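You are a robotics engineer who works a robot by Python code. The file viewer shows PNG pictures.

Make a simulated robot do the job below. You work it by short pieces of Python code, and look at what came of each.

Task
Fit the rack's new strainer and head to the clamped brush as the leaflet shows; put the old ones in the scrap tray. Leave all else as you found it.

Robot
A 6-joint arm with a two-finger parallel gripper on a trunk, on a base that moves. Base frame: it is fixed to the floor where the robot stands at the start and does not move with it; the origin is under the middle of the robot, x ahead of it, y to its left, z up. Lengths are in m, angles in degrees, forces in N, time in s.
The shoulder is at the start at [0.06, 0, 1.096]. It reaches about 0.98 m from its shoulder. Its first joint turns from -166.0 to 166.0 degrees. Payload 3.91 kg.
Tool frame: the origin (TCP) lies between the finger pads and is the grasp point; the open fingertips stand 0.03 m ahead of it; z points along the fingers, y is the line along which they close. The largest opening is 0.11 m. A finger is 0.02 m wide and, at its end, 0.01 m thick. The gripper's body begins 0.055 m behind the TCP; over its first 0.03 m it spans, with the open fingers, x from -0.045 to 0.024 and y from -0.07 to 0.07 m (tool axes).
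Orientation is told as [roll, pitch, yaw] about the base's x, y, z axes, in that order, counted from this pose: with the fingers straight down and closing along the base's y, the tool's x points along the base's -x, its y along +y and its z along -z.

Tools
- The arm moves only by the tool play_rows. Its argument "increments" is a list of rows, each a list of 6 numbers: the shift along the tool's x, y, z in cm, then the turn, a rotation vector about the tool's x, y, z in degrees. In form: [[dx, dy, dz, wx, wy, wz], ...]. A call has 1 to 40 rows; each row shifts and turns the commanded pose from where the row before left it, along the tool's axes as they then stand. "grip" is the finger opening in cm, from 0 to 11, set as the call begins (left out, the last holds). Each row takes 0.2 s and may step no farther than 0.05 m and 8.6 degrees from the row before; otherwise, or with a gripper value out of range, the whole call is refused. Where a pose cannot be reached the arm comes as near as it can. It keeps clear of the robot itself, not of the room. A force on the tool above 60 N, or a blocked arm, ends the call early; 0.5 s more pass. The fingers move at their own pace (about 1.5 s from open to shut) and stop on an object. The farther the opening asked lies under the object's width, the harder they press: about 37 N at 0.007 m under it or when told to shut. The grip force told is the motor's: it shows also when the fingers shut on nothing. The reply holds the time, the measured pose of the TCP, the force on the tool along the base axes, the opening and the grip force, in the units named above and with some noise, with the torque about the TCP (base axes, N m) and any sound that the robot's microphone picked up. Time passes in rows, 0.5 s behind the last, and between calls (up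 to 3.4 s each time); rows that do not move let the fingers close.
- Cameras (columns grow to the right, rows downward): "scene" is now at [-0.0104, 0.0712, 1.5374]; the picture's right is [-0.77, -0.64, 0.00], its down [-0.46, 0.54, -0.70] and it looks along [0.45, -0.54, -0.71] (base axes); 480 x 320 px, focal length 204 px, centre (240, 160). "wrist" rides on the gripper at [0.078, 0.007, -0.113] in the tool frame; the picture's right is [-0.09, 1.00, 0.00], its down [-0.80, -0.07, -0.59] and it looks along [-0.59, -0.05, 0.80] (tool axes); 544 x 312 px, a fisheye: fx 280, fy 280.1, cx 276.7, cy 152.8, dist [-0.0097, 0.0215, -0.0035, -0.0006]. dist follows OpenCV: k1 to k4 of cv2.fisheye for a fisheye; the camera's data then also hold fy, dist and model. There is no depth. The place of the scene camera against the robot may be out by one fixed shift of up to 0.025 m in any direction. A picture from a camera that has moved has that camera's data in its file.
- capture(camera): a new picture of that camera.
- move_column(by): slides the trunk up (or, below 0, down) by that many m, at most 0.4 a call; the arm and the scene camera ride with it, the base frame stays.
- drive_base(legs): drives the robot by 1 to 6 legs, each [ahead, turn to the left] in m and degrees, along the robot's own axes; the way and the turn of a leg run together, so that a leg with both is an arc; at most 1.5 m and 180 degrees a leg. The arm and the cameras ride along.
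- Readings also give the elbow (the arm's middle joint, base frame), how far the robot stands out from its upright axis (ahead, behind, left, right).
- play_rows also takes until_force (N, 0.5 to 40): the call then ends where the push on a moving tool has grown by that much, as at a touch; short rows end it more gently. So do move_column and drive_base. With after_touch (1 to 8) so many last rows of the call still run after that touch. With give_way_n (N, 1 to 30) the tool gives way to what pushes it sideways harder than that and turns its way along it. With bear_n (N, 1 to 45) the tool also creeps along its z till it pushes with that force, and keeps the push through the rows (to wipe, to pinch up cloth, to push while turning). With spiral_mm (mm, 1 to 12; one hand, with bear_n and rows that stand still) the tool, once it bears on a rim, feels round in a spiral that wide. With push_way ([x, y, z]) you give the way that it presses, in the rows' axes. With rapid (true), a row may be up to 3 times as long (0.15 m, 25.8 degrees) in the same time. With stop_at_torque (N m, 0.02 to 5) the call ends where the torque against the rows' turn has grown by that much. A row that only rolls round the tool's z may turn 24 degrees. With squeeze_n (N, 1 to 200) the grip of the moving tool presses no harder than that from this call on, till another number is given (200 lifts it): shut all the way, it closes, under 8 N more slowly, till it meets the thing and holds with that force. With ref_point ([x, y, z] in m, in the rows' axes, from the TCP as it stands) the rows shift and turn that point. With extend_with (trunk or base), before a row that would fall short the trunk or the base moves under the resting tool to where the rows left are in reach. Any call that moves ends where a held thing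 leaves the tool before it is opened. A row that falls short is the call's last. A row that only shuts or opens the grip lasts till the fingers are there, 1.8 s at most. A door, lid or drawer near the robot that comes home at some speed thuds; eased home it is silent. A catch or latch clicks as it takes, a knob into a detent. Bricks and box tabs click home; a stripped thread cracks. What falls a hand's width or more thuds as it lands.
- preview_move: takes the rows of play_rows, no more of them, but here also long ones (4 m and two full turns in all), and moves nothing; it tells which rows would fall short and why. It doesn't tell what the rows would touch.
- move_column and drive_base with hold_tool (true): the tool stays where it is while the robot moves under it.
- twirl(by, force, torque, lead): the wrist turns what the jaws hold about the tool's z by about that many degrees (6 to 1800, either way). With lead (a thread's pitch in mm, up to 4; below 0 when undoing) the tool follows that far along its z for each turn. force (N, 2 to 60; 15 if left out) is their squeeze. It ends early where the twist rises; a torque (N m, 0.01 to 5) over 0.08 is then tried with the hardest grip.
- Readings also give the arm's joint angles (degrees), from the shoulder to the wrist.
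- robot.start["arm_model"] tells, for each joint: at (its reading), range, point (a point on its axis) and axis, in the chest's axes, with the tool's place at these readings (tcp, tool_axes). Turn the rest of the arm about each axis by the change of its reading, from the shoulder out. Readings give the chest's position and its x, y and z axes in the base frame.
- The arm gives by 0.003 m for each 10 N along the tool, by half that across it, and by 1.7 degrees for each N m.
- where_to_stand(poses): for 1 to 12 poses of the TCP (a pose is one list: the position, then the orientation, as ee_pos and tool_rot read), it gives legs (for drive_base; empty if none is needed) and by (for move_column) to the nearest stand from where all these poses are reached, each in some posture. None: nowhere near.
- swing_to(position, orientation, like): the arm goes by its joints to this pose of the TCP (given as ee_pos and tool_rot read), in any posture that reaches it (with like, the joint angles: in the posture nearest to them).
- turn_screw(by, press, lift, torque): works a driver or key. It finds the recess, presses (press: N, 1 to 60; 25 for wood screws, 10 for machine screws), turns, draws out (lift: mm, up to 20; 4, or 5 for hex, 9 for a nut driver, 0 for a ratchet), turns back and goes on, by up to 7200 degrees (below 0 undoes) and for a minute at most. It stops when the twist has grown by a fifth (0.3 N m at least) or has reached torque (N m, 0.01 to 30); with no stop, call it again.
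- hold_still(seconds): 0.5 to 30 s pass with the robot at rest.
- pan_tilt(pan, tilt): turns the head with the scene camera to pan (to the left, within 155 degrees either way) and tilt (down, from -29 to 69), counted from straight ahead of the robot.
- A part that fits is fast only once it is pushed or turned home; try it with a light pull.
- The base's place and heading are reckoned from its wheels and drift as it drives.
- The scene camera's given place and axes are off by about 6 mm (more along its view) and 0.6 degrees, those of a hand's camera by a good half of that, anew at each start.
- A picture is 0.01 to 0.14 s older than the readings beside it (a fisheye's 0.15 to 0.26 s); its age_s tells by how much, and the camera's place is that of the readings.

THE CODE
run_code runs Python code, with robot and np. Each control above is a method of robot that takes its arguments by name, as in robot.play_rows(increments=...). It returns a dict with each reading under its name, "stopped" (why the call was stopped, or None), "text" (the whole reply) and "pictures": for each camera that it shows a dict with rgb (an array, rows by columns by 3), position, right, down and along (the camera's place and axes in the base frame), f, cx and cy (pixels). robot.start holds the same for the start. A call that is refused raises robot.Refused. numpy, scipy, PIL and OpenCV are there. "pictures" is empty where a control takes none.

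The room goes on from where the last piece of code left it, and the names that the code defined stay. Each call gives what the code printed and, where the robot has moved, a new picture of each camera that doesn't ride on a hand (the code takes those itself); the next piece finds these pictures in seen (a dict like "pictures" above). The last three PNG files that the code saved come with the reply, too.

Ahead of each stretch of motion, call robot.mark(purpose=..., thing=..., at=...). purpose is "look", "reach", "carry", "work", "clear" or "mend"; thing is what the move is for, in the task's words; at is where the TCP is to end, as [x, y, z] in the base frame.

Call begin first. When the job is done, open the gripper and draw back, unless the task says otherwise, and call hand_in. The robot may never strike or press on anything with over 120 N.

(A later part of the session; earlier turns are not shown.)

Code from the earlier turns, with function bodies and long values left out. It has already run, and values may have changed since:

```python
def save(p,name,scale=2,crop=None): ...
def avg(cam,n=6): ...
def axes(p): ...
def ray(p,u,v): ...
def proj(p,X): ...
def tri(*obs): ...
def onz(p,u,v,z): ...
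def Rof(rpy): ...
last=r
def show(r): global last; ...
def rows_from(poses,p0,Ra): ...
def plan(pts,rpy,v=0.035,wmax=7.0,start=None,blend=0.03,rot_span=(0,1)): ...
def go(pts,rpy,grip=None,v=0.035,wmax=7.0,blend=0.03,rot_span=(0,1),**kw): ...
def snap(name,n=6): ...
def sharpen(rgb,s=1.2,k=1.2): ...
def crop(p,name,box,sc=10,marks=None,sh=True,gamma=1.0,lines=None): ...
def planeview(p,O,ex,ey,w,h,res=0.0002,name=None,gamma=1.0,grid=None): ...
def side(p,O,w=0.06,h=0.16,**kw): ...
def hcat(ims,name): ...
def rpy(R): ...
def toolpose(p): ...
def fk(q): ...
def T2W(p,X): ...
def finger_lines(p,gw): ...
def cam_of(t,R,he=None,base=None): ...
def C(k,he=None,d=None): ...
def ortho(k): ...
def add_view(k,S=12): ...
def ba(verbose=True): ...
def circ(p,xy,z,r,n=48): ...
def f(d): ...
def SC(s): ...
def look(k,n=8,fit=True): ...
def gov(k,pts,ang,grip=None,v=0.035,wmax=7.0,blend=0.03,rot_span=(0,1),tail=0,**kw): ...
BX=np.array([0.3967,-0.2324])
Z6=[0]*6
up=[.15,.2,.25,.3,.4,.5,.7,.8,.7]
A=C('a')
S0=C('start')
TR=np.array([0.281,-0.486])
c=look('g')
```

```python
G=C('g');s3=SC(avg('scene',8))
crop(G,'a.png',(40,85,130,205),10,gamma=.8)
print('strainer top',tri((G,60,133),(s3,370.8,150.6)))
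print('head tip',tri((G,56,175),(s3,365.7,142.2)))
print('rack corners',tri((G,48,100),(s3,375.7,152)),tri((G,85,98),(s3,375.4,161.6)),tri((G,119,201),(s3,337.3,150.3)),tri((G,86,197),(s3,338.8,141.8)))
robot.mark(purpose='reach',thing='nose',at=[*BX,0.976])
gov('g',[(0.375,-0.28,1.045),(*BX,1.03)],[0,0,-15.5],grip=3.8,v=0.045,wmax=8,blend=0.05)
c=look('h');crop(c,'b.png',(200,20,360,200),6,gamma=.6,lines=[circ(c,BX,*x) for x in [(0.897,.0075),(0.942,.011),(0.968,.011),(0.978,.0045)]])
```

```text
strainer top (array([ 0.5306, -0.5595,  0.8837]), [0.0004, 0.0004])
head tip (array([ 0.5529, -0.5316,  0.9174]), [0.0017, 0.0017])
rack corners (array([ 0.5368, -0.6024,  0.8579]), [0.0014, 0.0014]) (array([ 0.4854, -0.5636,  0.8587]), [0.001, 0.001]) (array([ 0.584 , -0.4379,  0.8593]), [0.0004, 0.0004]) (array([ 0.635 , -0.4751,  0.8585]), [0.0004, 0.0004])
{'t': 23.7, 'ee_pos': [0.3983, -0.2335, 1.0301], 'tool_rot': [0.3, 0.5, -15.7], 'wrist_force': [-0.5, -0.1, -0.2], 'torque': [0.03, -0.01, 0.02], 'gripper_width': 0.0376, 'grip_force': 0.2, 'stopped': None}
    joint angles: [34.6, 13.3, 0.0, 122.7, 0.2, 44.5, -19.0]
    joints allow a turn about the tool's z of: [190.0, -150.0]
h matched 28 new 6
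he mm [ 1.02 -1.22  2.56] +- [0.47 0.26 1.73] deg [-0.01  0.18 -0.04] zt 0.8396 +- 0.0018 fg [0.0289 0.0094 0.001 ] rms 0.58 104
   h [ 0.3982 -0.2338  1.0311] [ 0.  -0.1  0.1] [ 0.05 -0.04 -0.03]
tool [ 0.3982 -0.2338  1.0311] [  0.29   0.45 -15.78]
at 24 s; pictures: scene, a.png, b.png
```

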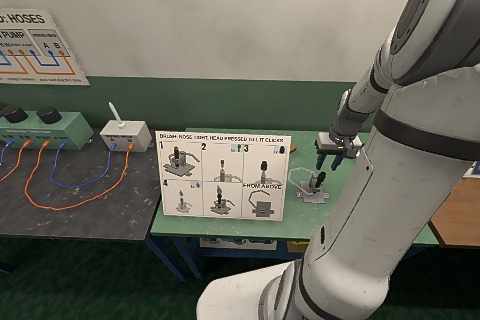

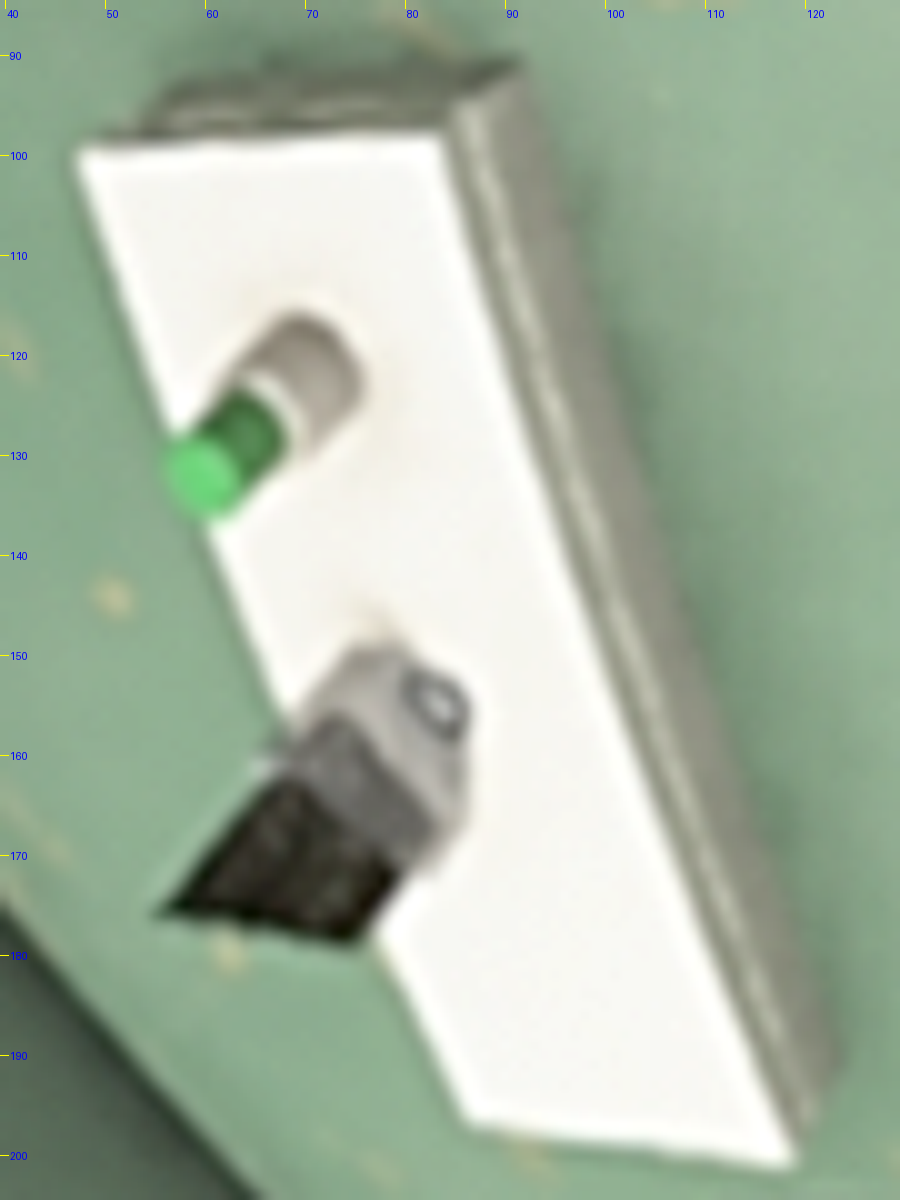

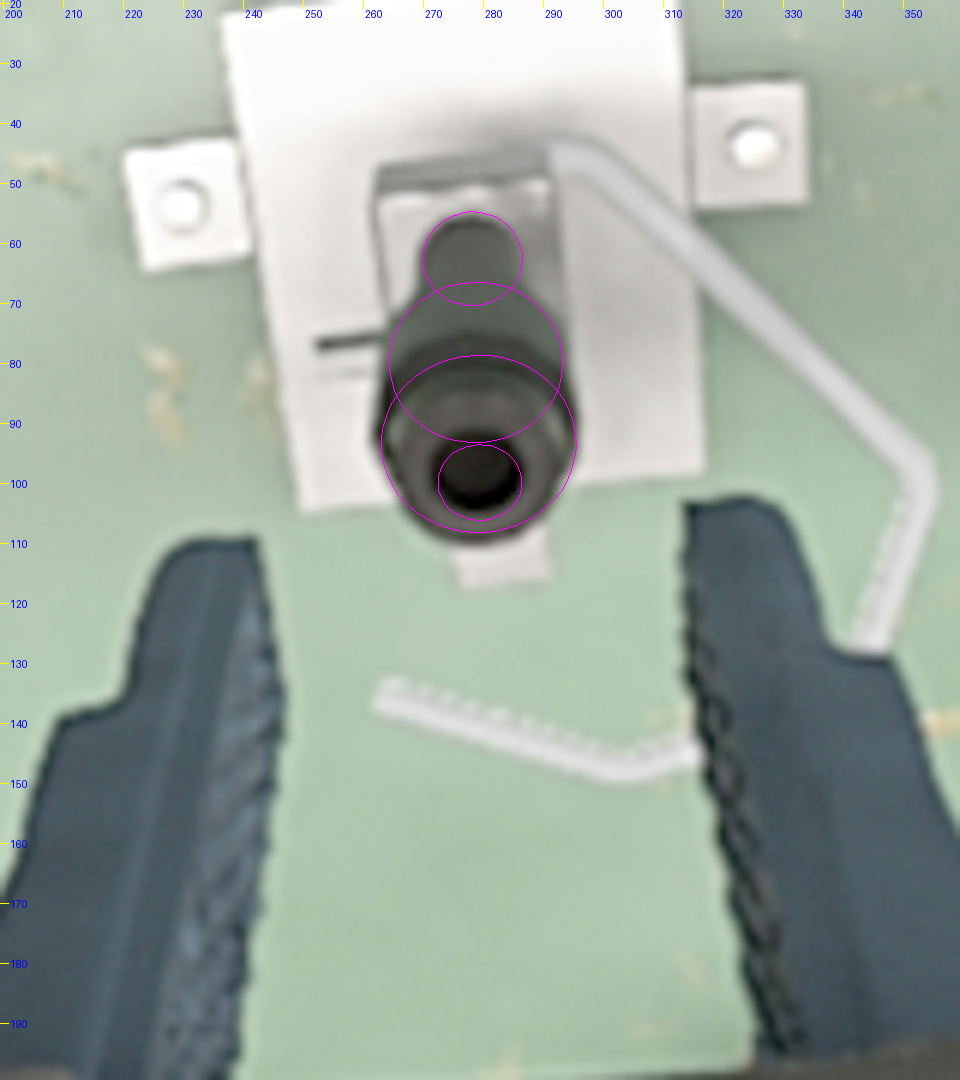

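```python
def blob(p,u,v,r,fn):
    f=p['rgb'].astype(float);Y,X=np.mgrid[:f.shape[0],:f.shape[1]]
    for _ in range(3):
        w_=fn(f)*(np.hypot(X-u,Y-v)<r);u=(w_*X).sum()/w_.sum();v=(w_*Y).sum()/w_.sum()
    return u,v,np.sqrt(w_.sum()/np.pi)
E=C('e');Hh=C('h')
print(Hh['rgb'][98,265:295].mean(1).round());print(E['rgb'][86,265:295].mean(1).round())
bh=blob(Hh,279,97.7,9,lambda f:np.clip((28-f.mean(2))/16,0,1));be=blob(E,279.5,86.5,8,lambda f:np.clip((22-f.mean(2))/12,0,1));print(bh,be)
X,e=tri((Hh,*bh[:2]),(E,*be[:2]));print(X,e)
m=[(0.898,.0075),(0.942,.0115),(0.964,.0115),(X[2],.0085),(X[2],.0047)]
hcat([crop(C(k),None,bx,10,gamma=.55,lines=[circ(C(k),X[:2],*x) for x in m]) for k,bx in (('h',(255,40,305,140)),('e',(255,40,305,140)),('a',(285,80,335,180)))],'a.png')
hcat([side(q,[*X[:2],0.95],gamma=.55,res=.00015,h=.14,w=.05) for q in (C('a'),E,Hh,s3)],'b.png')
```

```text
[59. 42. 41. 43. 42. 37. 26. 12.  9. 11. 12. 11. 10. 10.  9.  9.  8.  8.
  8.  6.  4.  9. 23. 37. 43. 43. 41. 42. 56. 91.]
[83. 54. 37. 29. 28. 28. 27. 21.  9.  2.  2.  2.  3.  3.  3.  3.  3.  4.
  5.  5.  4. 12. 25. 37. 42. 41. 41. 45. 58. 80.]
(np.float64(279.04201464730824), np.float64(98.09636386997302), np.float64(7.184192491401468)) (np.float64(279.4743349569127), np.float64(87.02828774822031), np.float64(6.870100622846063))
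[ 0.3958 -0.2325  0.9763] [0.0002, 0.0002]
at 24 s; pictures: a.png, b.png
```

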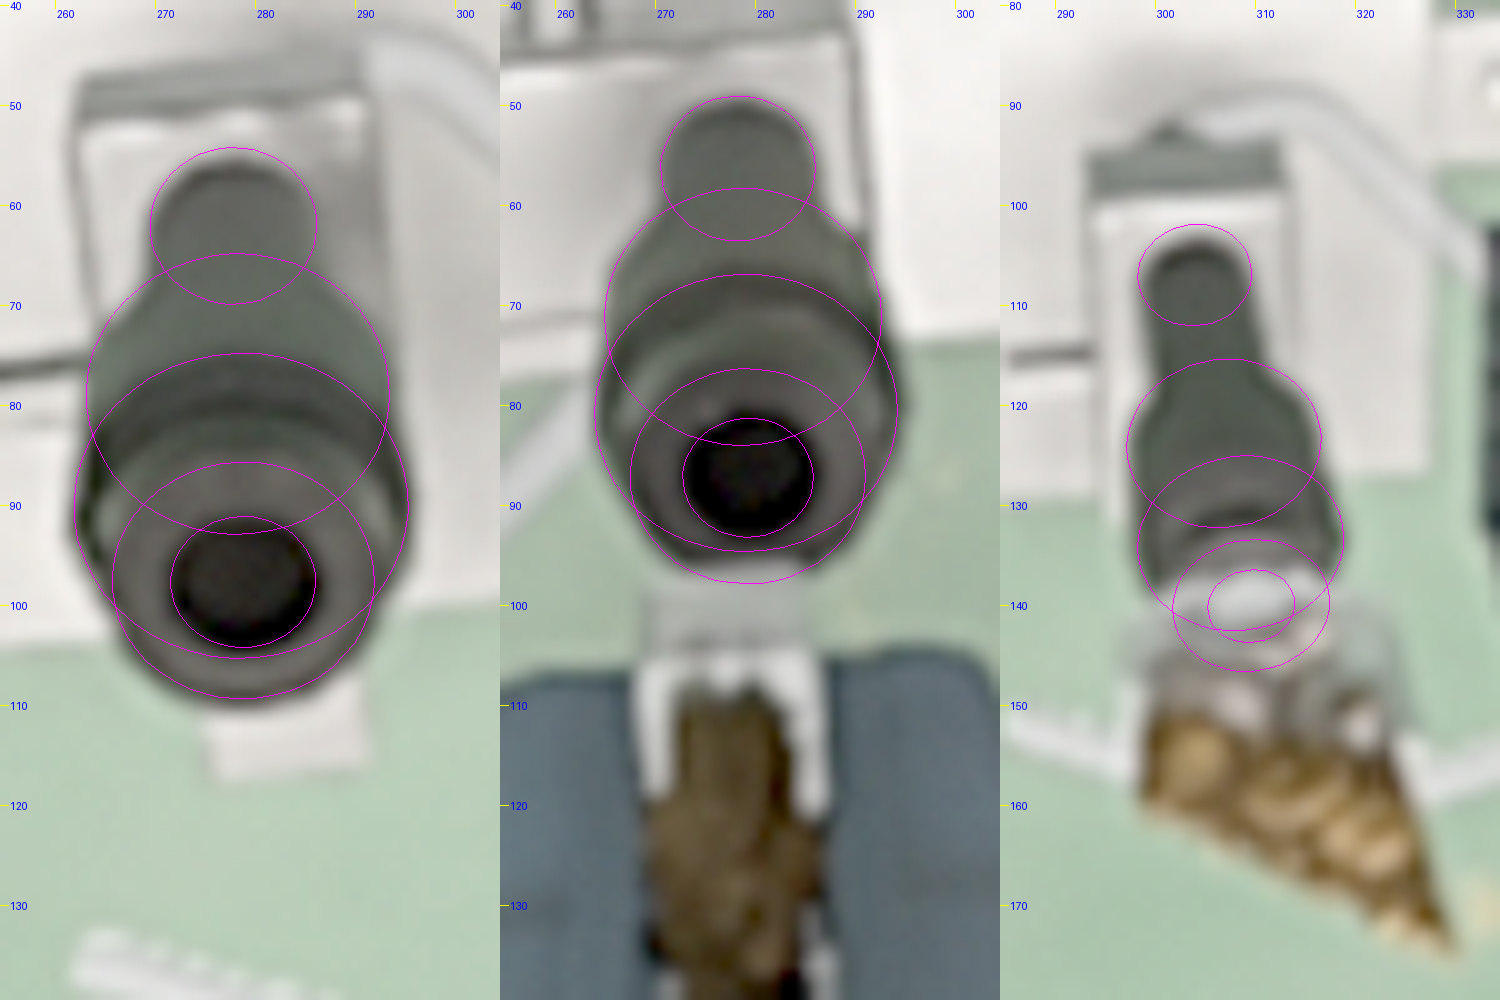

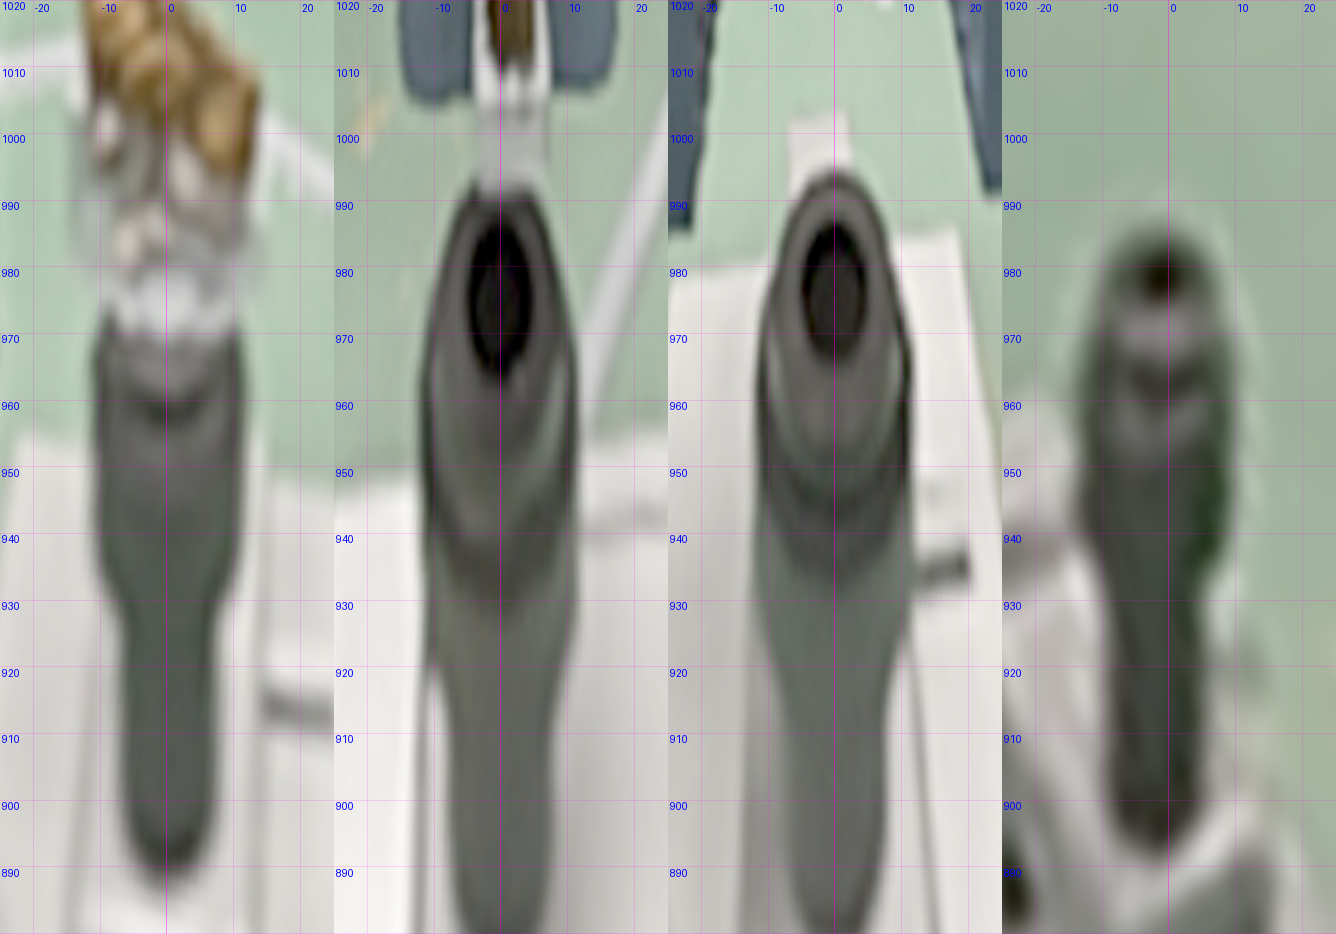

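```python
BX=np.array([0.3961,-0.2323])
gov('h',[*BX,0.978],[0,0,-15.5],grip=3.2,v=0.02)
c=look('i')
m=[(0.898,.0075),(0.945,.0112),(0.966,.0112),(.9763,.0085),(.9763,.0047)]
crop(c,'b.png',(210,50,350,190),7,gamma=.6,lines=[circ(c,BX,*x) for x in m],marks=proj(c,[*c['t'][:2],.9763]))
u,v=proj(c,[*BX,.9763])[0];b=blob(c,u,v,12,lambda f:np.clip((24-f.mean(2))/14,0,1));print(b,onz(c,*b[:2],.9763))
```

```text
{'t': 25.0, 'ee_pos': [0.3956, -0.2335, 0.9776], 'tool_rot': [-0.1, -0.2, -15.4], 'wrist_force': [0.5, -0.3, -0.3], 'torque': [-0.02, -0.01, 0.02], 'gripper_width': 0.0317, 'grip_force': 0.1, 'stopped': None}
    joint angles: [34.6, 18.6, 0.0, 126.2, -0.1, 35.0, -19.2]
    joints allow a turn about the tool's z of: [190.0, -150.0]
i matched 32 new 3
he mm [ 1.07 -1.31  2.54] +- [0.44 0.24 1.72] deg [-0.04  0.17 -0.07] zt 0.8397 +- 0.0017 fg [0.029  0.0094 0.001 ] rms 0.62 111
   i [ 0.3965 -0.2322  0.9775] [0.6 0.5 0.4] [ 0.02 -0.05  0.09]
tool [ 0.3965 -0.2322  0.9775] [ -0.06  -0.22 -15.3 ]
(np.float64(278.0506775280019), np.float64(148.12955275319183), np.float64(9.83659629104796)) [ 0.396  -0.2327  0.9763]
at 25 s; pictures: scene, b.png
```

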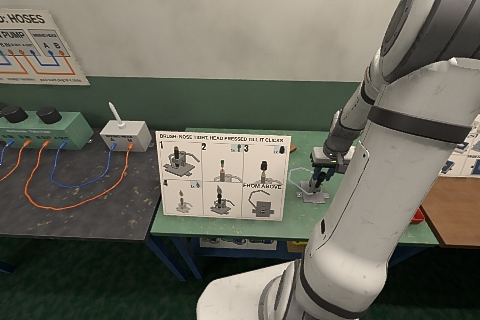

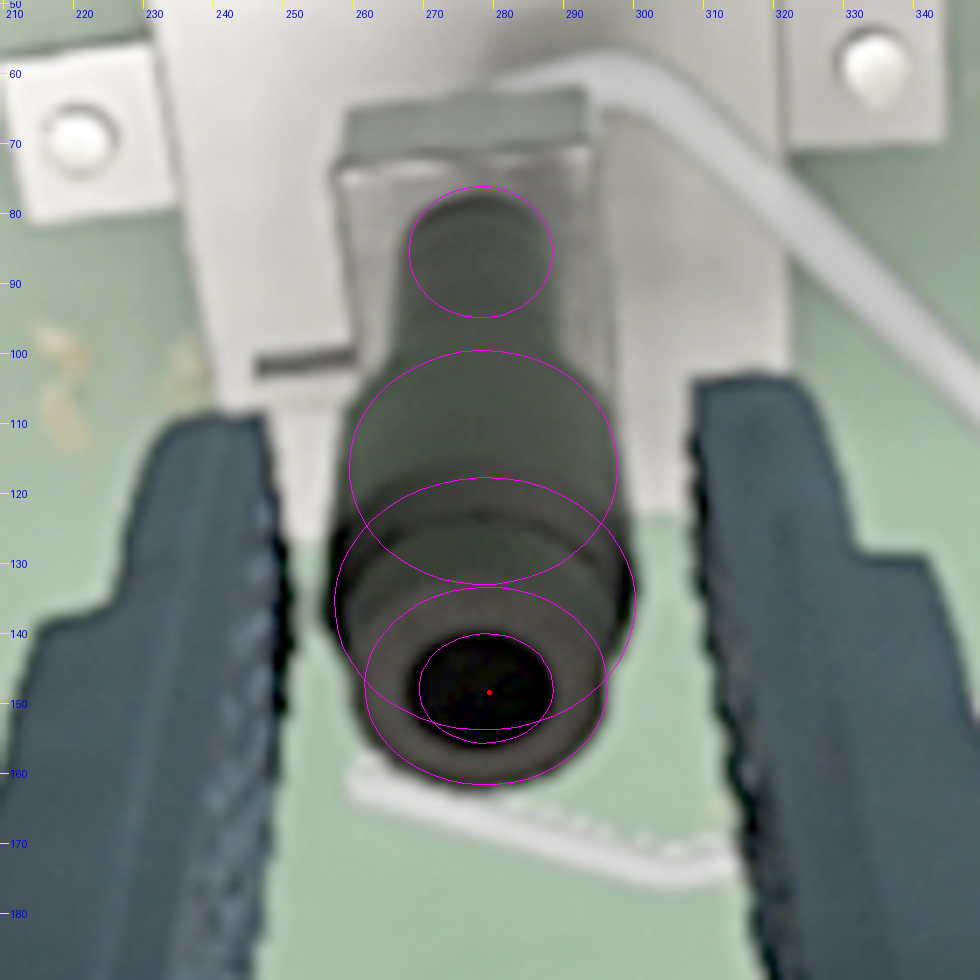

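```python
robot.mark(purpose='work',thing='nose',at=[*BX,0.984])
r=show(robot.twirl(by=-1440,force=25,torque=0.6,lead=-1.5))
c=look('j');crop(c,'b.png',(210,50,350,190),7,gamma=.6,lines=[circ(c,BX,*x) for x in m],marks=proj(c,[*c['t'][:2],.9763]))
```

```text
{'t': 70.7, 'ee_pos': [0.3974, -0.233, 0.9877], 'tool_rot': [-0.4, -0.8, 115.1], 'wrist_force': [0.8, 0.2, 0.6], 'torque': [0.03, -0.01, 0.05], 'gripper_width': 0.024, 'grip_force': 21.5, 'stopped': 'it has come off its thread and is still held'}
    joint angles: [35.0, 17.7, 0.0, 125.3, 1.2, 37.5, -150.9]
    fingers rolled: -1210.0
    strokes: 8
    stopped: it has come off its thread and is still held
j matched 48 new 7
he mm [ 0.81 -1.21  2.81] +- [0.38 0.23 1.71] deg [-0.02  0.18 -0.04] zt 0.8396 +- 0.0017 fg [0.0288 0.0094 0.0009] rms 0.65 121
   j [ 0.3959 -0.2328  0.9873] [-0.4 -0.   0.2] [ 0.03 -0.02 -0.09]
tool [ 0.3959 -0.2328  0.9873] [ -0.45  -0.82 114.97]
at 71 s; pictures: scene, b.png
```

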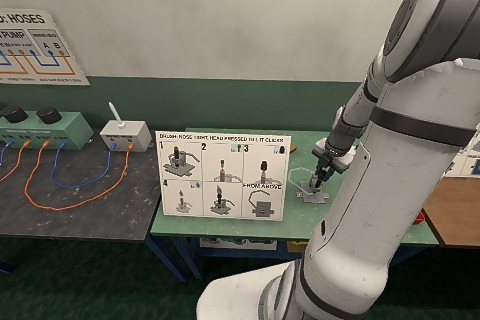

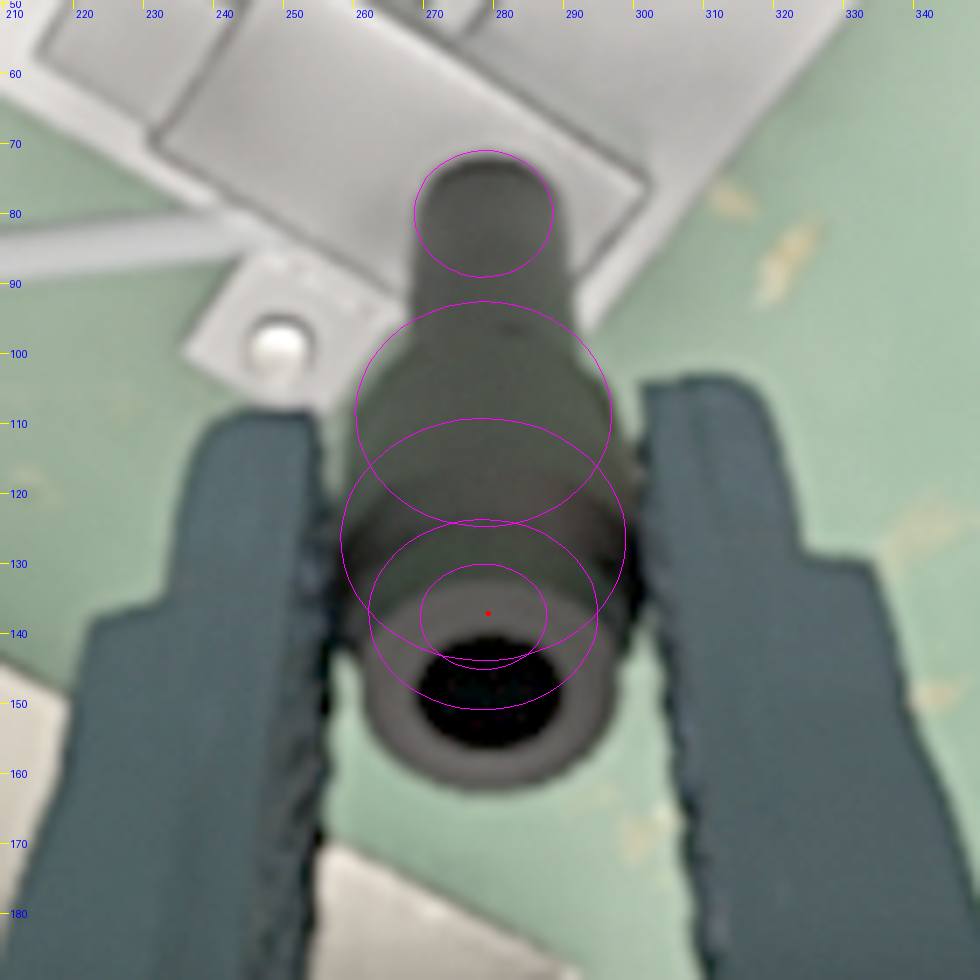

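```python
NP=np.array([0.42,-0.365])
robot.mark(purpose='carry',thing='nose',at=[*NP,0.873])
gov('j',[*BX,1.03],[0,0,115],v=0.015)
c=look('k');crop(c,'a.png',(210,30,350,170),7,gamma=.6)
s4=SC(avg('scene',8));side(s4,[*BX,0.97],gamma=.6,res=.0002,h=.2,w=.1,name='b.png')
```

```text
{'t': 72.0, 'ee_pos': [0.3953, -0.232, 1.0312], 'tool_rot': [0.2, 0.0, 115.0], 'wrist_force': [0.4, 0.6, -0.5], 'torque': [0.0, 0.0, 0.02], 'gripper_width': 0.0238, 'grip_force': 36.1, 'stopped': None}
    joint angles: [34.5, 12.9, 0.0, 123.5, -0.4, 43.6, -149.2]
    joints allow a turn about the tool's z of: [320.0, -20.0]
k matched 56 new 4
he mm [ 0.84 -1.17  2.81] +- [0.35 0.23 1.7 ] deg [-0.    0.18 -0.04] zt 0.8399 +- 0.0017 fg [0.0289 0.0094 0.0009] rms 0.67 129
   k [ 0.3957 -0.232   1.0294] [ 0.  -0.3 -1.7] [ 0.07 -0.11  0.03]
tool [ 0.3957 -0.232   1.0294] [8.0000e-02 0.0000e+00 1.1499e+02]
at 72 s; pictures: scene, a.png, b.png
```

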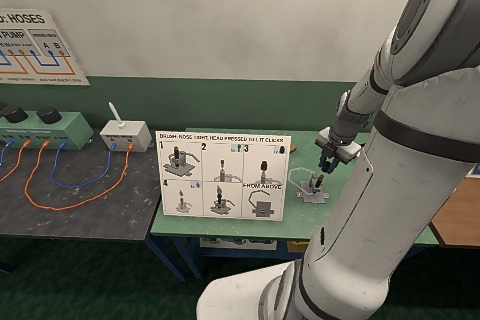

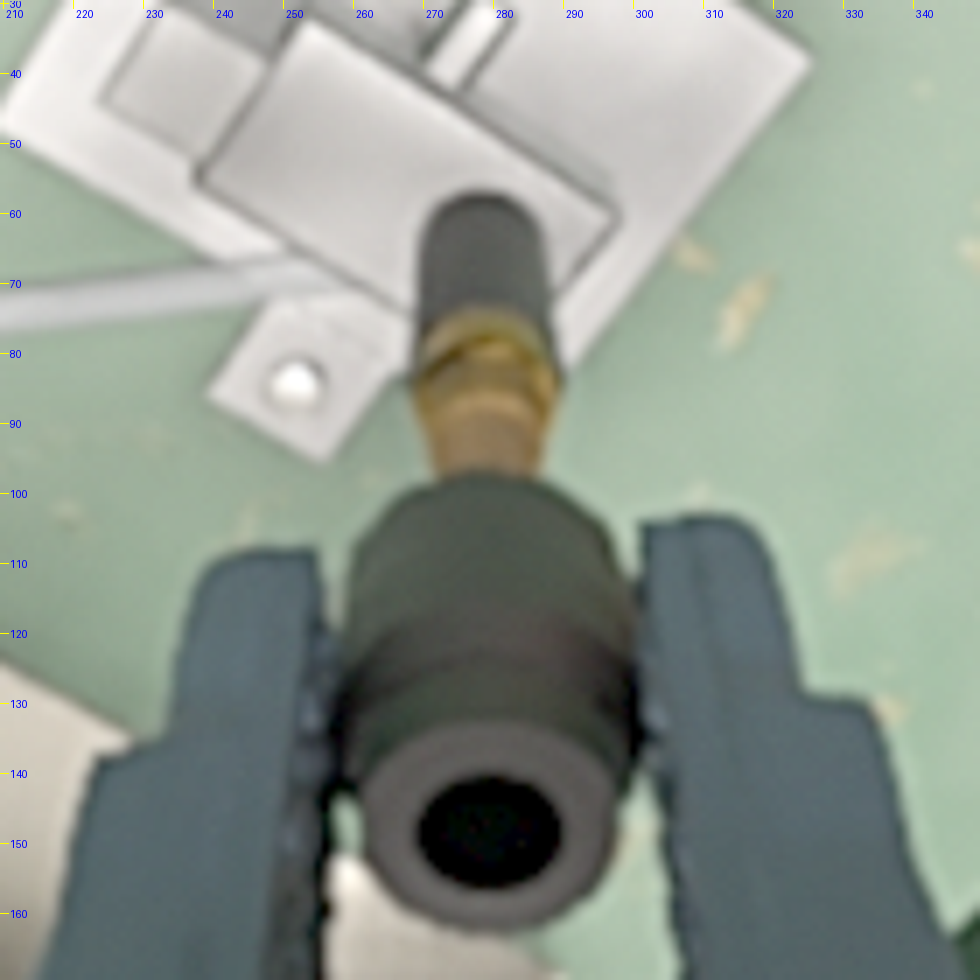

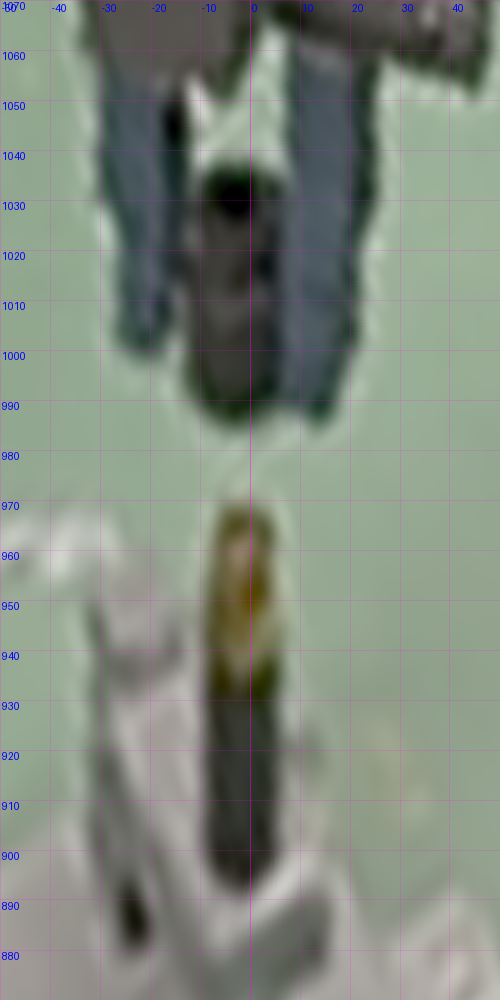

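```python
gov('k',[(*NP,1.02),(*NP,0.884)],[0,0,74.5],v=0.04,blend=0.06,rot_span=(0,.8))
show(robot.play_rows(increments=[[0,0,.2,0,0,0]]*9,until_force=2.5))
c=look('l');crop(c,'a.png',(210,50,350,190),6,gamma=.6)
```

```text
{'t': 74.6, 'ee_pos': [0.422, -0.3642, 0.8849], 'tool_rot': [0.2, 0.0, 74.9], 'wrist_force': [0.7, 0.5, -0.1], 'torque': [-0.03, 0.01, 0.01], 'gripper_width': 0.0238, 'grip_force': 36.2, 'stopped': None}
    joint angles: [45.2, 39.3, 0.0, 108.1, -0.2, 32.7, -120.0]
    joints allow a turn about the tool's z of: [290.0, -50.0]
{'t': 76.5, 'ee_pos': [0.4213, -0.3648, 0.8739], 'tool_rot': [0.1, 0.0, 74.6], 'wrist_force': [-0.4, 0.2, 1.2], 'torque': [-0.02, -0.01, 0.01], 'gripper_width': 0.0238, 'grip_force': 36.1, 'stopped': "stopped in row 7: the force on the tool changed by as much as was asked; the commanded pose now lies on the row's line, as far along as the tool got"}
    joint angles: [45.3, 40.5, 0.0, 108.1, -0.2, 31.6, -119.5]
    joints allow a turn about the tool's z of: [290.0, -50.0]
    stopped in row 7: the force on the tool changed by as much as was asked; the commanded pose now lies on the row's line, as far along as the tool got
l matched 31 new 13
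he mm [ 0.93 -1.18  2.77] +- [0.33 0.22 1.7 ] deg [-0.    0.16 -0.05] zt 0.8398 +- 0.0017 fg [0.0289 0.0094 0.001 ] rms 0.67 134
   l [ 0.4208 -0.365   0.8746] [-0.5 -0.   0.3] [-0.    0.05 -0.06]
tool [ 0.4208 -0.365   0.8746] [ 2.000e-01 -3.000e-02  7.448e+01]
at 76 s; pictures: scene, a.png
```

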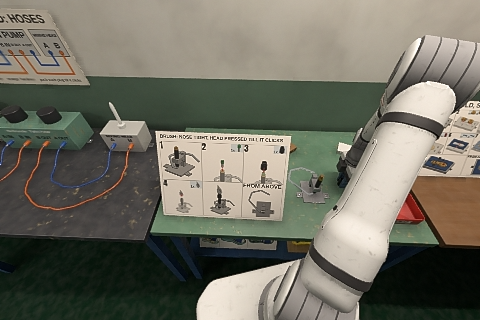

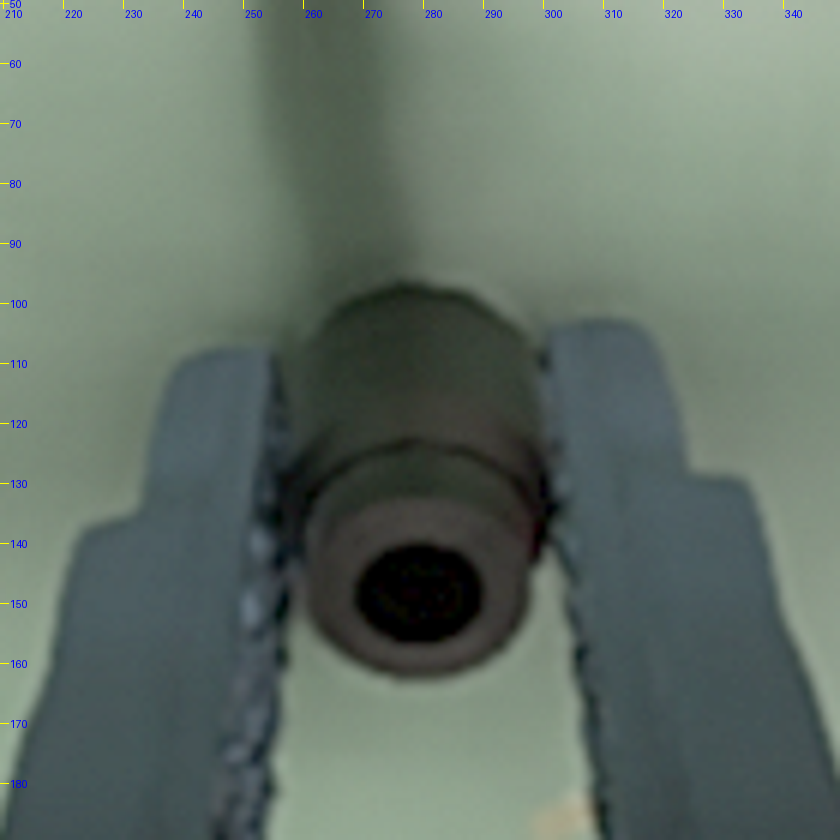

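```python
robot.mark(purpose='clear',thing='nose',at=[0.421,-0.365,0.95])
show(robot.play_rows(increments=[Z6],grip=3.6))
robot.mark(purpose='reach',thing='old strainer',at=[*BX,0.983])
gov('l',[(0.4208,-0.365,1.025),(*BX,1.018)],[0,0,74.5],v=0.04,blend=0.06)
c=look('m');crop(c,'a.png',(230,40,330,140),10,gamma=.7)
hcat([side(q,[*BX,0.95],gamma=.7,res=.0001,h=.08,w=.04,grid=.005) for q in (C('k'),c,s4)],'b.png')
```

```text
{'t': 77.0, 'ee_pos': [0.4214, -0.3648, 0.8737], 'tool_rot': [0.1, 0.0, 74.6], 'wrist_force': [0.4, -0.7, -0.1], 'torque': [0.02, -0.02, -0.04], 'gripper_width': 0.036, 'grip_force': 0.1, 'stopped': None}
    mean force: [-0.26, -0.09, 0.16]
    joint angles: [45.3, 40.5, 0.0, 108.1, -0.2, 31.6, -119.5]
    joints allow a turn about the tool's z of: [290.0, -50.0]
{'t': 79.6, 'ee_pos': [0.3958, -0.2331, 1.0178], 'tool_rot': [-0.3, 0.2, 74.5], 'wrist_force': [0.4, 0.0, -0.7], 'torque': [-0.01, -0.08, 0.03], 'gripper_width': 0.036, 'grip_force': 0.1, 'stopped': None}
    joint angles: [34.8, 13.9, 0.0, 124.6, -0.1, 41.1, -109.1]
    joints allow a turn about the tool's z of: [280.0, -60.0]
m matched 64 new 0
he mm [ 0.91 -1.13  2.67] +- [0.33 0.21 1.7 ] deg [-0.    0.16 -0.03] zt 0.8398 +- 0.0017 fg [0.0288 0.0094 0.001 ] rms 0.67 137
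   m [ 0.3939 -0.2324  1.0178] [-1.4  0.4  0.5] [-0.03 -0.05  0.03]
tool [ 0.3939 -0.2324  1.0178] [-0.37  0.16 74.5 ]
at 80 s; pictures: scene, a.png, b.png
```

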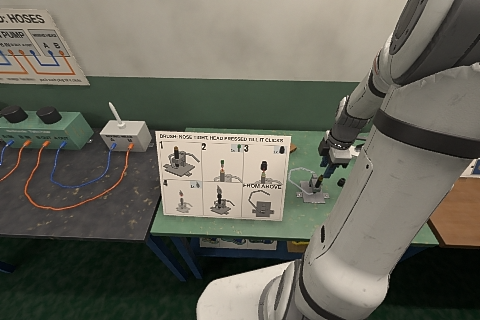

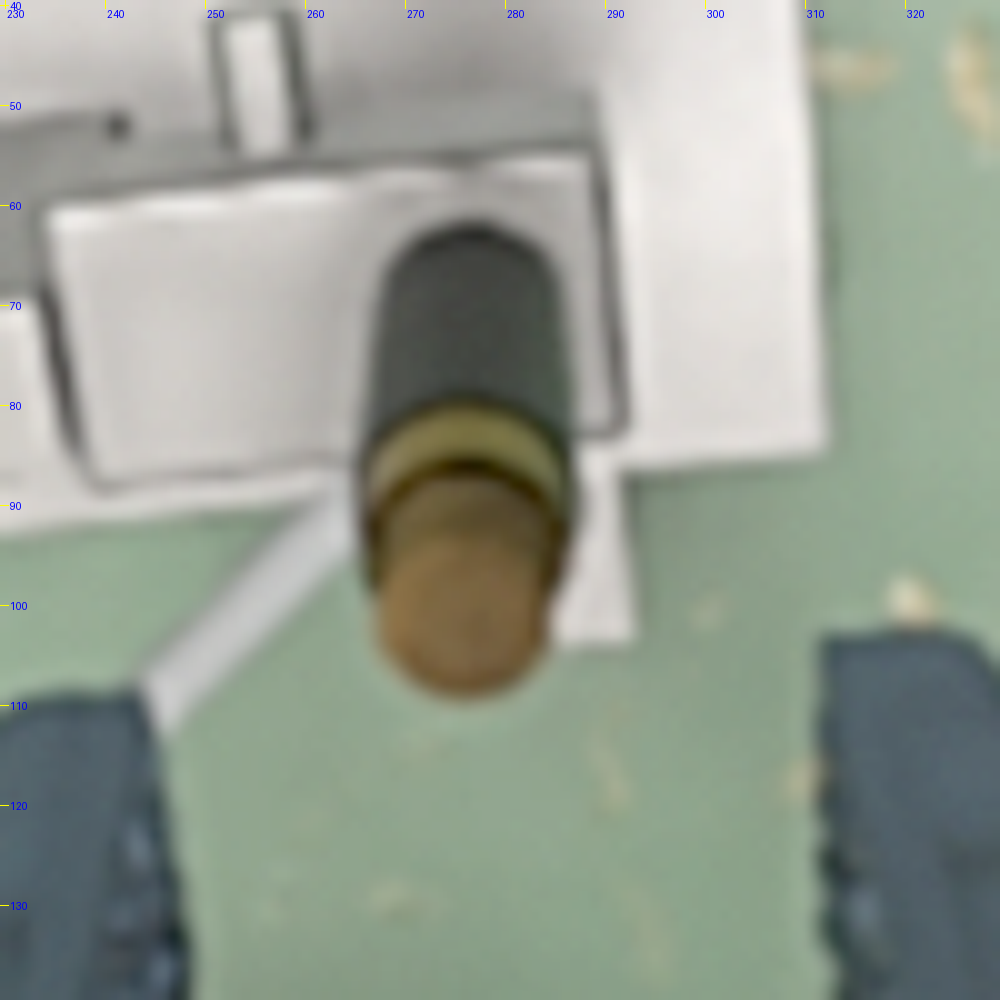

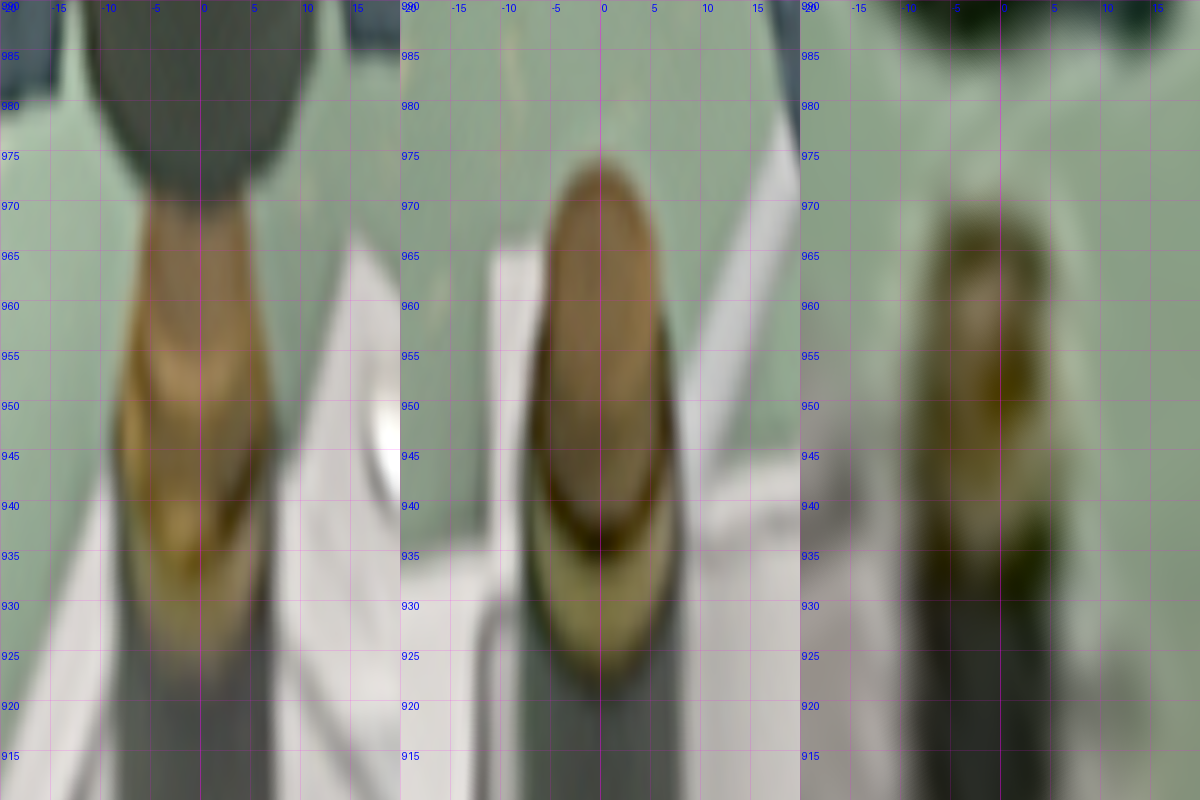

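```python
gov('m',[*BX,0.982],[0,0,74.5],grip=2.2,v=0.015)
c=look('n');crop(c,'a.png',(230,60,330,160),8,gamma=.7,lines=[circ(c,BX,*x) for x in [(0.898,.0075),(0.95,.007),(.962,.0055)]],marks=proj(c,[*c['t'][:2],.962]))
if np.linalg.norm(c['t'][:2]-BX)<.0015 and abs(c['t'][2]-.982)<.0016:
    show(robot.play_rows(increments=[Z6],grip=0,squeeze_n=20))
    c=look('o',fit=False);crop(c,'b.png',(230,60,330,160),8,gamma=.7)
```

```text
{'t': 80.7, 'ee_pos': [0.397, -0.232, 0.9814], 'tool_rot': [0.3, -0.4, 74.4], 'wrist_force': [-0.2, 0.1, -0.9], 'torque': [-0.03, -0.01, -0.02], 'gripper_width': 0.022, 'grip_force': 0.2, 'stopped': None}
    joint angles: [34.7, 18.3, 0.0, 125.5, 0.4, 36.5, -109.4]
    joints allow a turn about the tool's z of: [280.0, -60.0]
n matched 63 new 0
he mm [ 0.94 -1.13  2.64] +- [0.32 0.21 1.7 ] deg [-0.    0.16 -0.03] zt 0.8396 +- 0.0017 fg [0.0288 0.0094 0.001 ] rms 0.66 137
   n [ 0.3966 -0.232   0.9843] [-0.1 -0.1  2. ] [ 0.01  0.02 -0.01]
tool [ 0.3966 -0.232   0.9843] [ 0.3  -0.4  74.42]
at 81 s; pictures: scene, a.png
```

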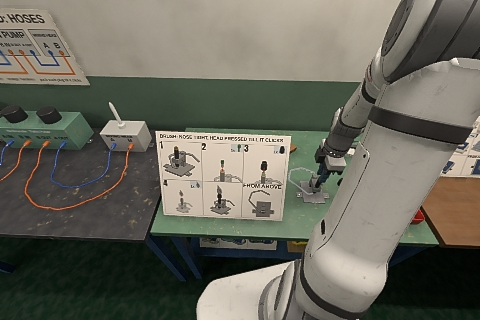

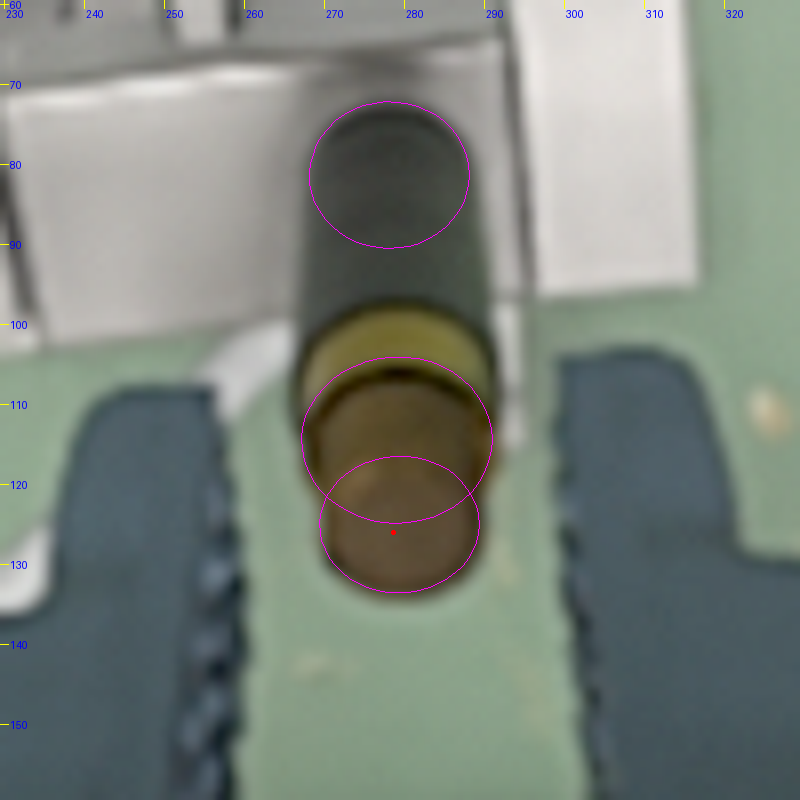

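```python
show(robot.play_rows(increments=[[0,0,.13,0,0,0]]+[Z6]*5,grip=0,squeeze_n=20))
c=look('o');crop(c,'b.png',(230,60,330,160),8,gamma=.7)
if 0.006<last['gripper_width']<0.0125:
    robot.mark(purpose='work',thing='old strainer',at=[*BX,1.02])
    show(robot.play_rows(increments=[[0,0,-d,0,0,0] for d in [.2,.3,.4,.5,.5,.5,.5,.5,.5]],until_force=15))
    c=look('p');crop(c,'a.png',(230,50,330,150),9,gamma=.7)
    s5=SC(avg('scene',8));side(s5,[*BX,0.97],gamma=.6,res=.0002,h=.2,w=.1,name='c.png')
```

```text
{'t': 82.0, 'ee_pos': [0.3972, -0.2321, 0.9815], 'tool_rot': [0.4, -0.3, 74.4], 'wrist_force': [-3.6, 0.0, -0.6], 'torque': [-0.03, 0.04, -0.03], 'gripper_width': 0.015, 'grip_force': 18.9, 'stopped': None}
    mean force: [-2.25, 0.21, 0.52]
    joint angles: [34.7, 18.5, 0.0, 125.6, 0.3, 36.5, -109.4]
    joints allow a turn about the tool's z of: [280.0, -60.0]
o matched 64 new 0
he mm [ 0.94 -1.13  2.65] +- [0.32 0.21 1.7 ] deg [-0.    0.16 -0.03] zt 0.8397 +- 0.0017 fg [0.0288 0.0094 0.001 ] rms 0.65 137
   o [ 0.3962 -0.2322  0.9808] [-0.  0. -1.] [-0.   -0.02  0.01]
tool [ 0.3962 -0.2322  0.9808] [ 0.37 -0.38 74.46]
at 82 s; pictures: scene, b.png
```

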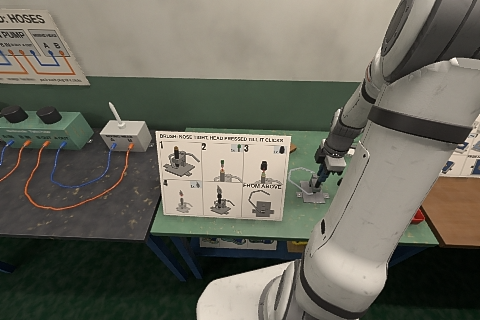

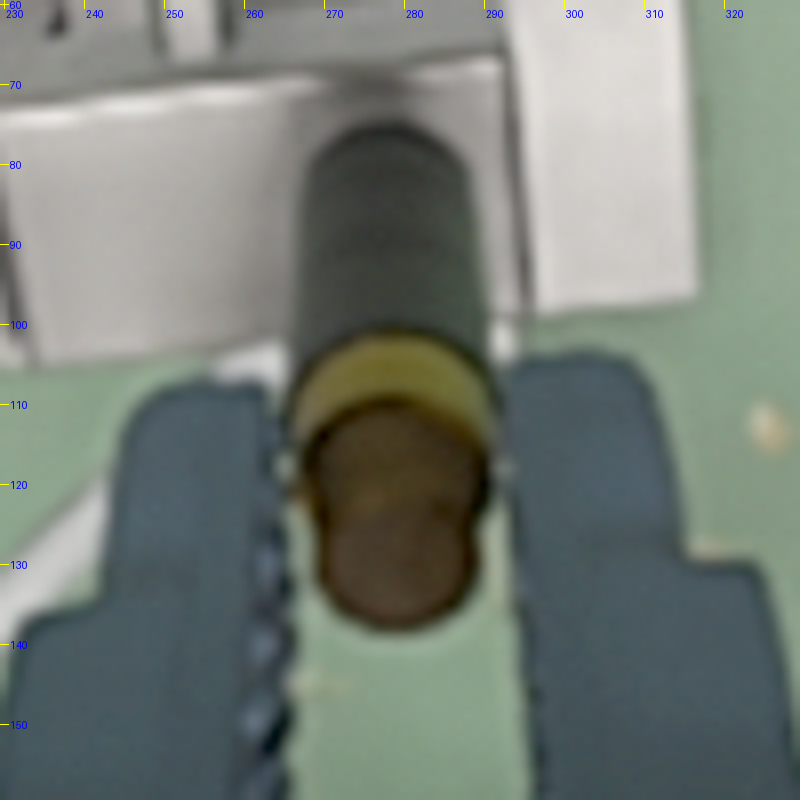

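```python
robot.mark(purpose='mend',thing='old strainer',at=[*BX,0.9845])
show(robot.play_rows(increments=[Z6],grip=2.0))
show(robot.play_rows(increments=[[0,.04,-.33,0,0,0],Z6]))
show(robot.play_rows(increments=[Z6],grip=0,squeeze_n=20))
c=look('o2');crop(c,'b.png',(230,60,330,160),8,gamma=.7)
if 0.006<last['gripper_width']<0.0128:
    robot.mark(purpose='work',thing='old strainer',at=[*BX,1.02])
    show(robot.play_rows(increments=[[0,0,-d,0,0,0] for d in [.2,.3,.4,.5,.5,.5,.5,.5,.4]]+[Z6],until_force=15))
    c=look('p');crop(c,'a.png',(230,50,330,150),9,gamma=.7)
    s5=SC(avg('scene',8));side(s5,[*BX,0.97],gamma=.6,res=.0002,h=.2,w=.1,name='c.png')
```

```text
{'t': 82.8, 'ee_pos': [0.3976, -0.2328, 0.9801], 'tool_rot': [0.4, -0.3, 74.4], 'wrist_force': [0.4, 0.1, 0.2], 'torque': [-0.01, -0.06, 0.04], 'gripper_width': 0.0198, 'grip_force': 0.1, 'stopped': None}
    mean force: [-1.09, -0.1, 0.01]
    joint angles: [34.6, 18.5, 0.0, 125.4, 0.3, 36.5, -109.3]
    joints allow a turn about the tool's z of: [280.0, -60.0]
{'t': 83.5, 'ee_pos': [0.3973, -0.2321, 0.9844], 'tool_rot': [0.4, -0.3, 74.4], 'wrist_force': [-0.1, -0.2, -0.2], 'torque': [0.0, 0.0, -0.04], 'gripper_width': 0.0198, 'grip_force': 0.1, 'stopped': None}
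    joint angles: [34.7, 18.1, 0.0, 125.5, 0.3, 36.9, -109.4]
    joints allow a turn about the tool's z of: [280.0, -60.0]
{'t': 84.7, 'ee_pos': [0.3972, -0.2321, 0.9842], 'tool_rot': [0.4, -0.3, 74.4], 'wrist_force': [-1.3, 0.1, 0.6], 'torque': [0.01, -0.01, -0.02], 'gripper_width': 0.0107, 'grip_force': 19.0, 'stopped': None}
    mean force: [0.27, 0.1, 0.18]
    joint angles: [34.7, 18.1, 0.0, 125.5, 0.3, 36.9, -109.3]
    joints allow a turn about the tool's z of: [280.0, -60.0]
o2 matched 64 new 0
he mm [ 0.93 -1.14  2.68] +- [0.32 0.21 1.7 ] deg [-0.    0.16 -0.03] zt 0.8397 +- 0.0017 fg [0.0288 0.0094 0.001 ] rms 0.64 137
   o2 [ 0.3965 -0.2321  0.9836] [-0.   0.3 -0.1] [ 0.02 -0.01  0.  ]
tool [ 0.3965 -0.2321  0.9836] [ 0.37 -0.35 74.44]
{'t': 86.9, 'ee_pos': [0.3976, -0.232, 1.023], 'tool_rot': [0.4, -0.3, 74.4], 'wrist_force': [0.5, -0.4, -0.3], 'torque': [0.01, -0.02, -0.01], 'gripper_width': 0.0107, 'grip_force': 18.5, 'stopped': None}
    joint angles: [34.6, 13.9, 0.0, 123.6, 0.3, 42.9, -109.2]
    joints allow a turn about the tool's z of: [280.0, -60.0]
p matched 68 new 0
he mm [ 0.97 -1.14  2.63] +- [0.32 0.21 1.7 ] deg [-0.01  0.16 -0.03] zt 0.8398 +- 0.0017 fg [0.0288 0.0094 0.001 ] rms 0.64 137
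   p [ 0.397  -0.2321  1.0211] [ 0.1 -0.3 -1.6] [0.02 0.   0.03]
tool [ 0.397  -0.2321  1.0211] [ 0.38 -0.32 74.44]
at 87 s; pictures: scene, b.png, a.png, c.png
```

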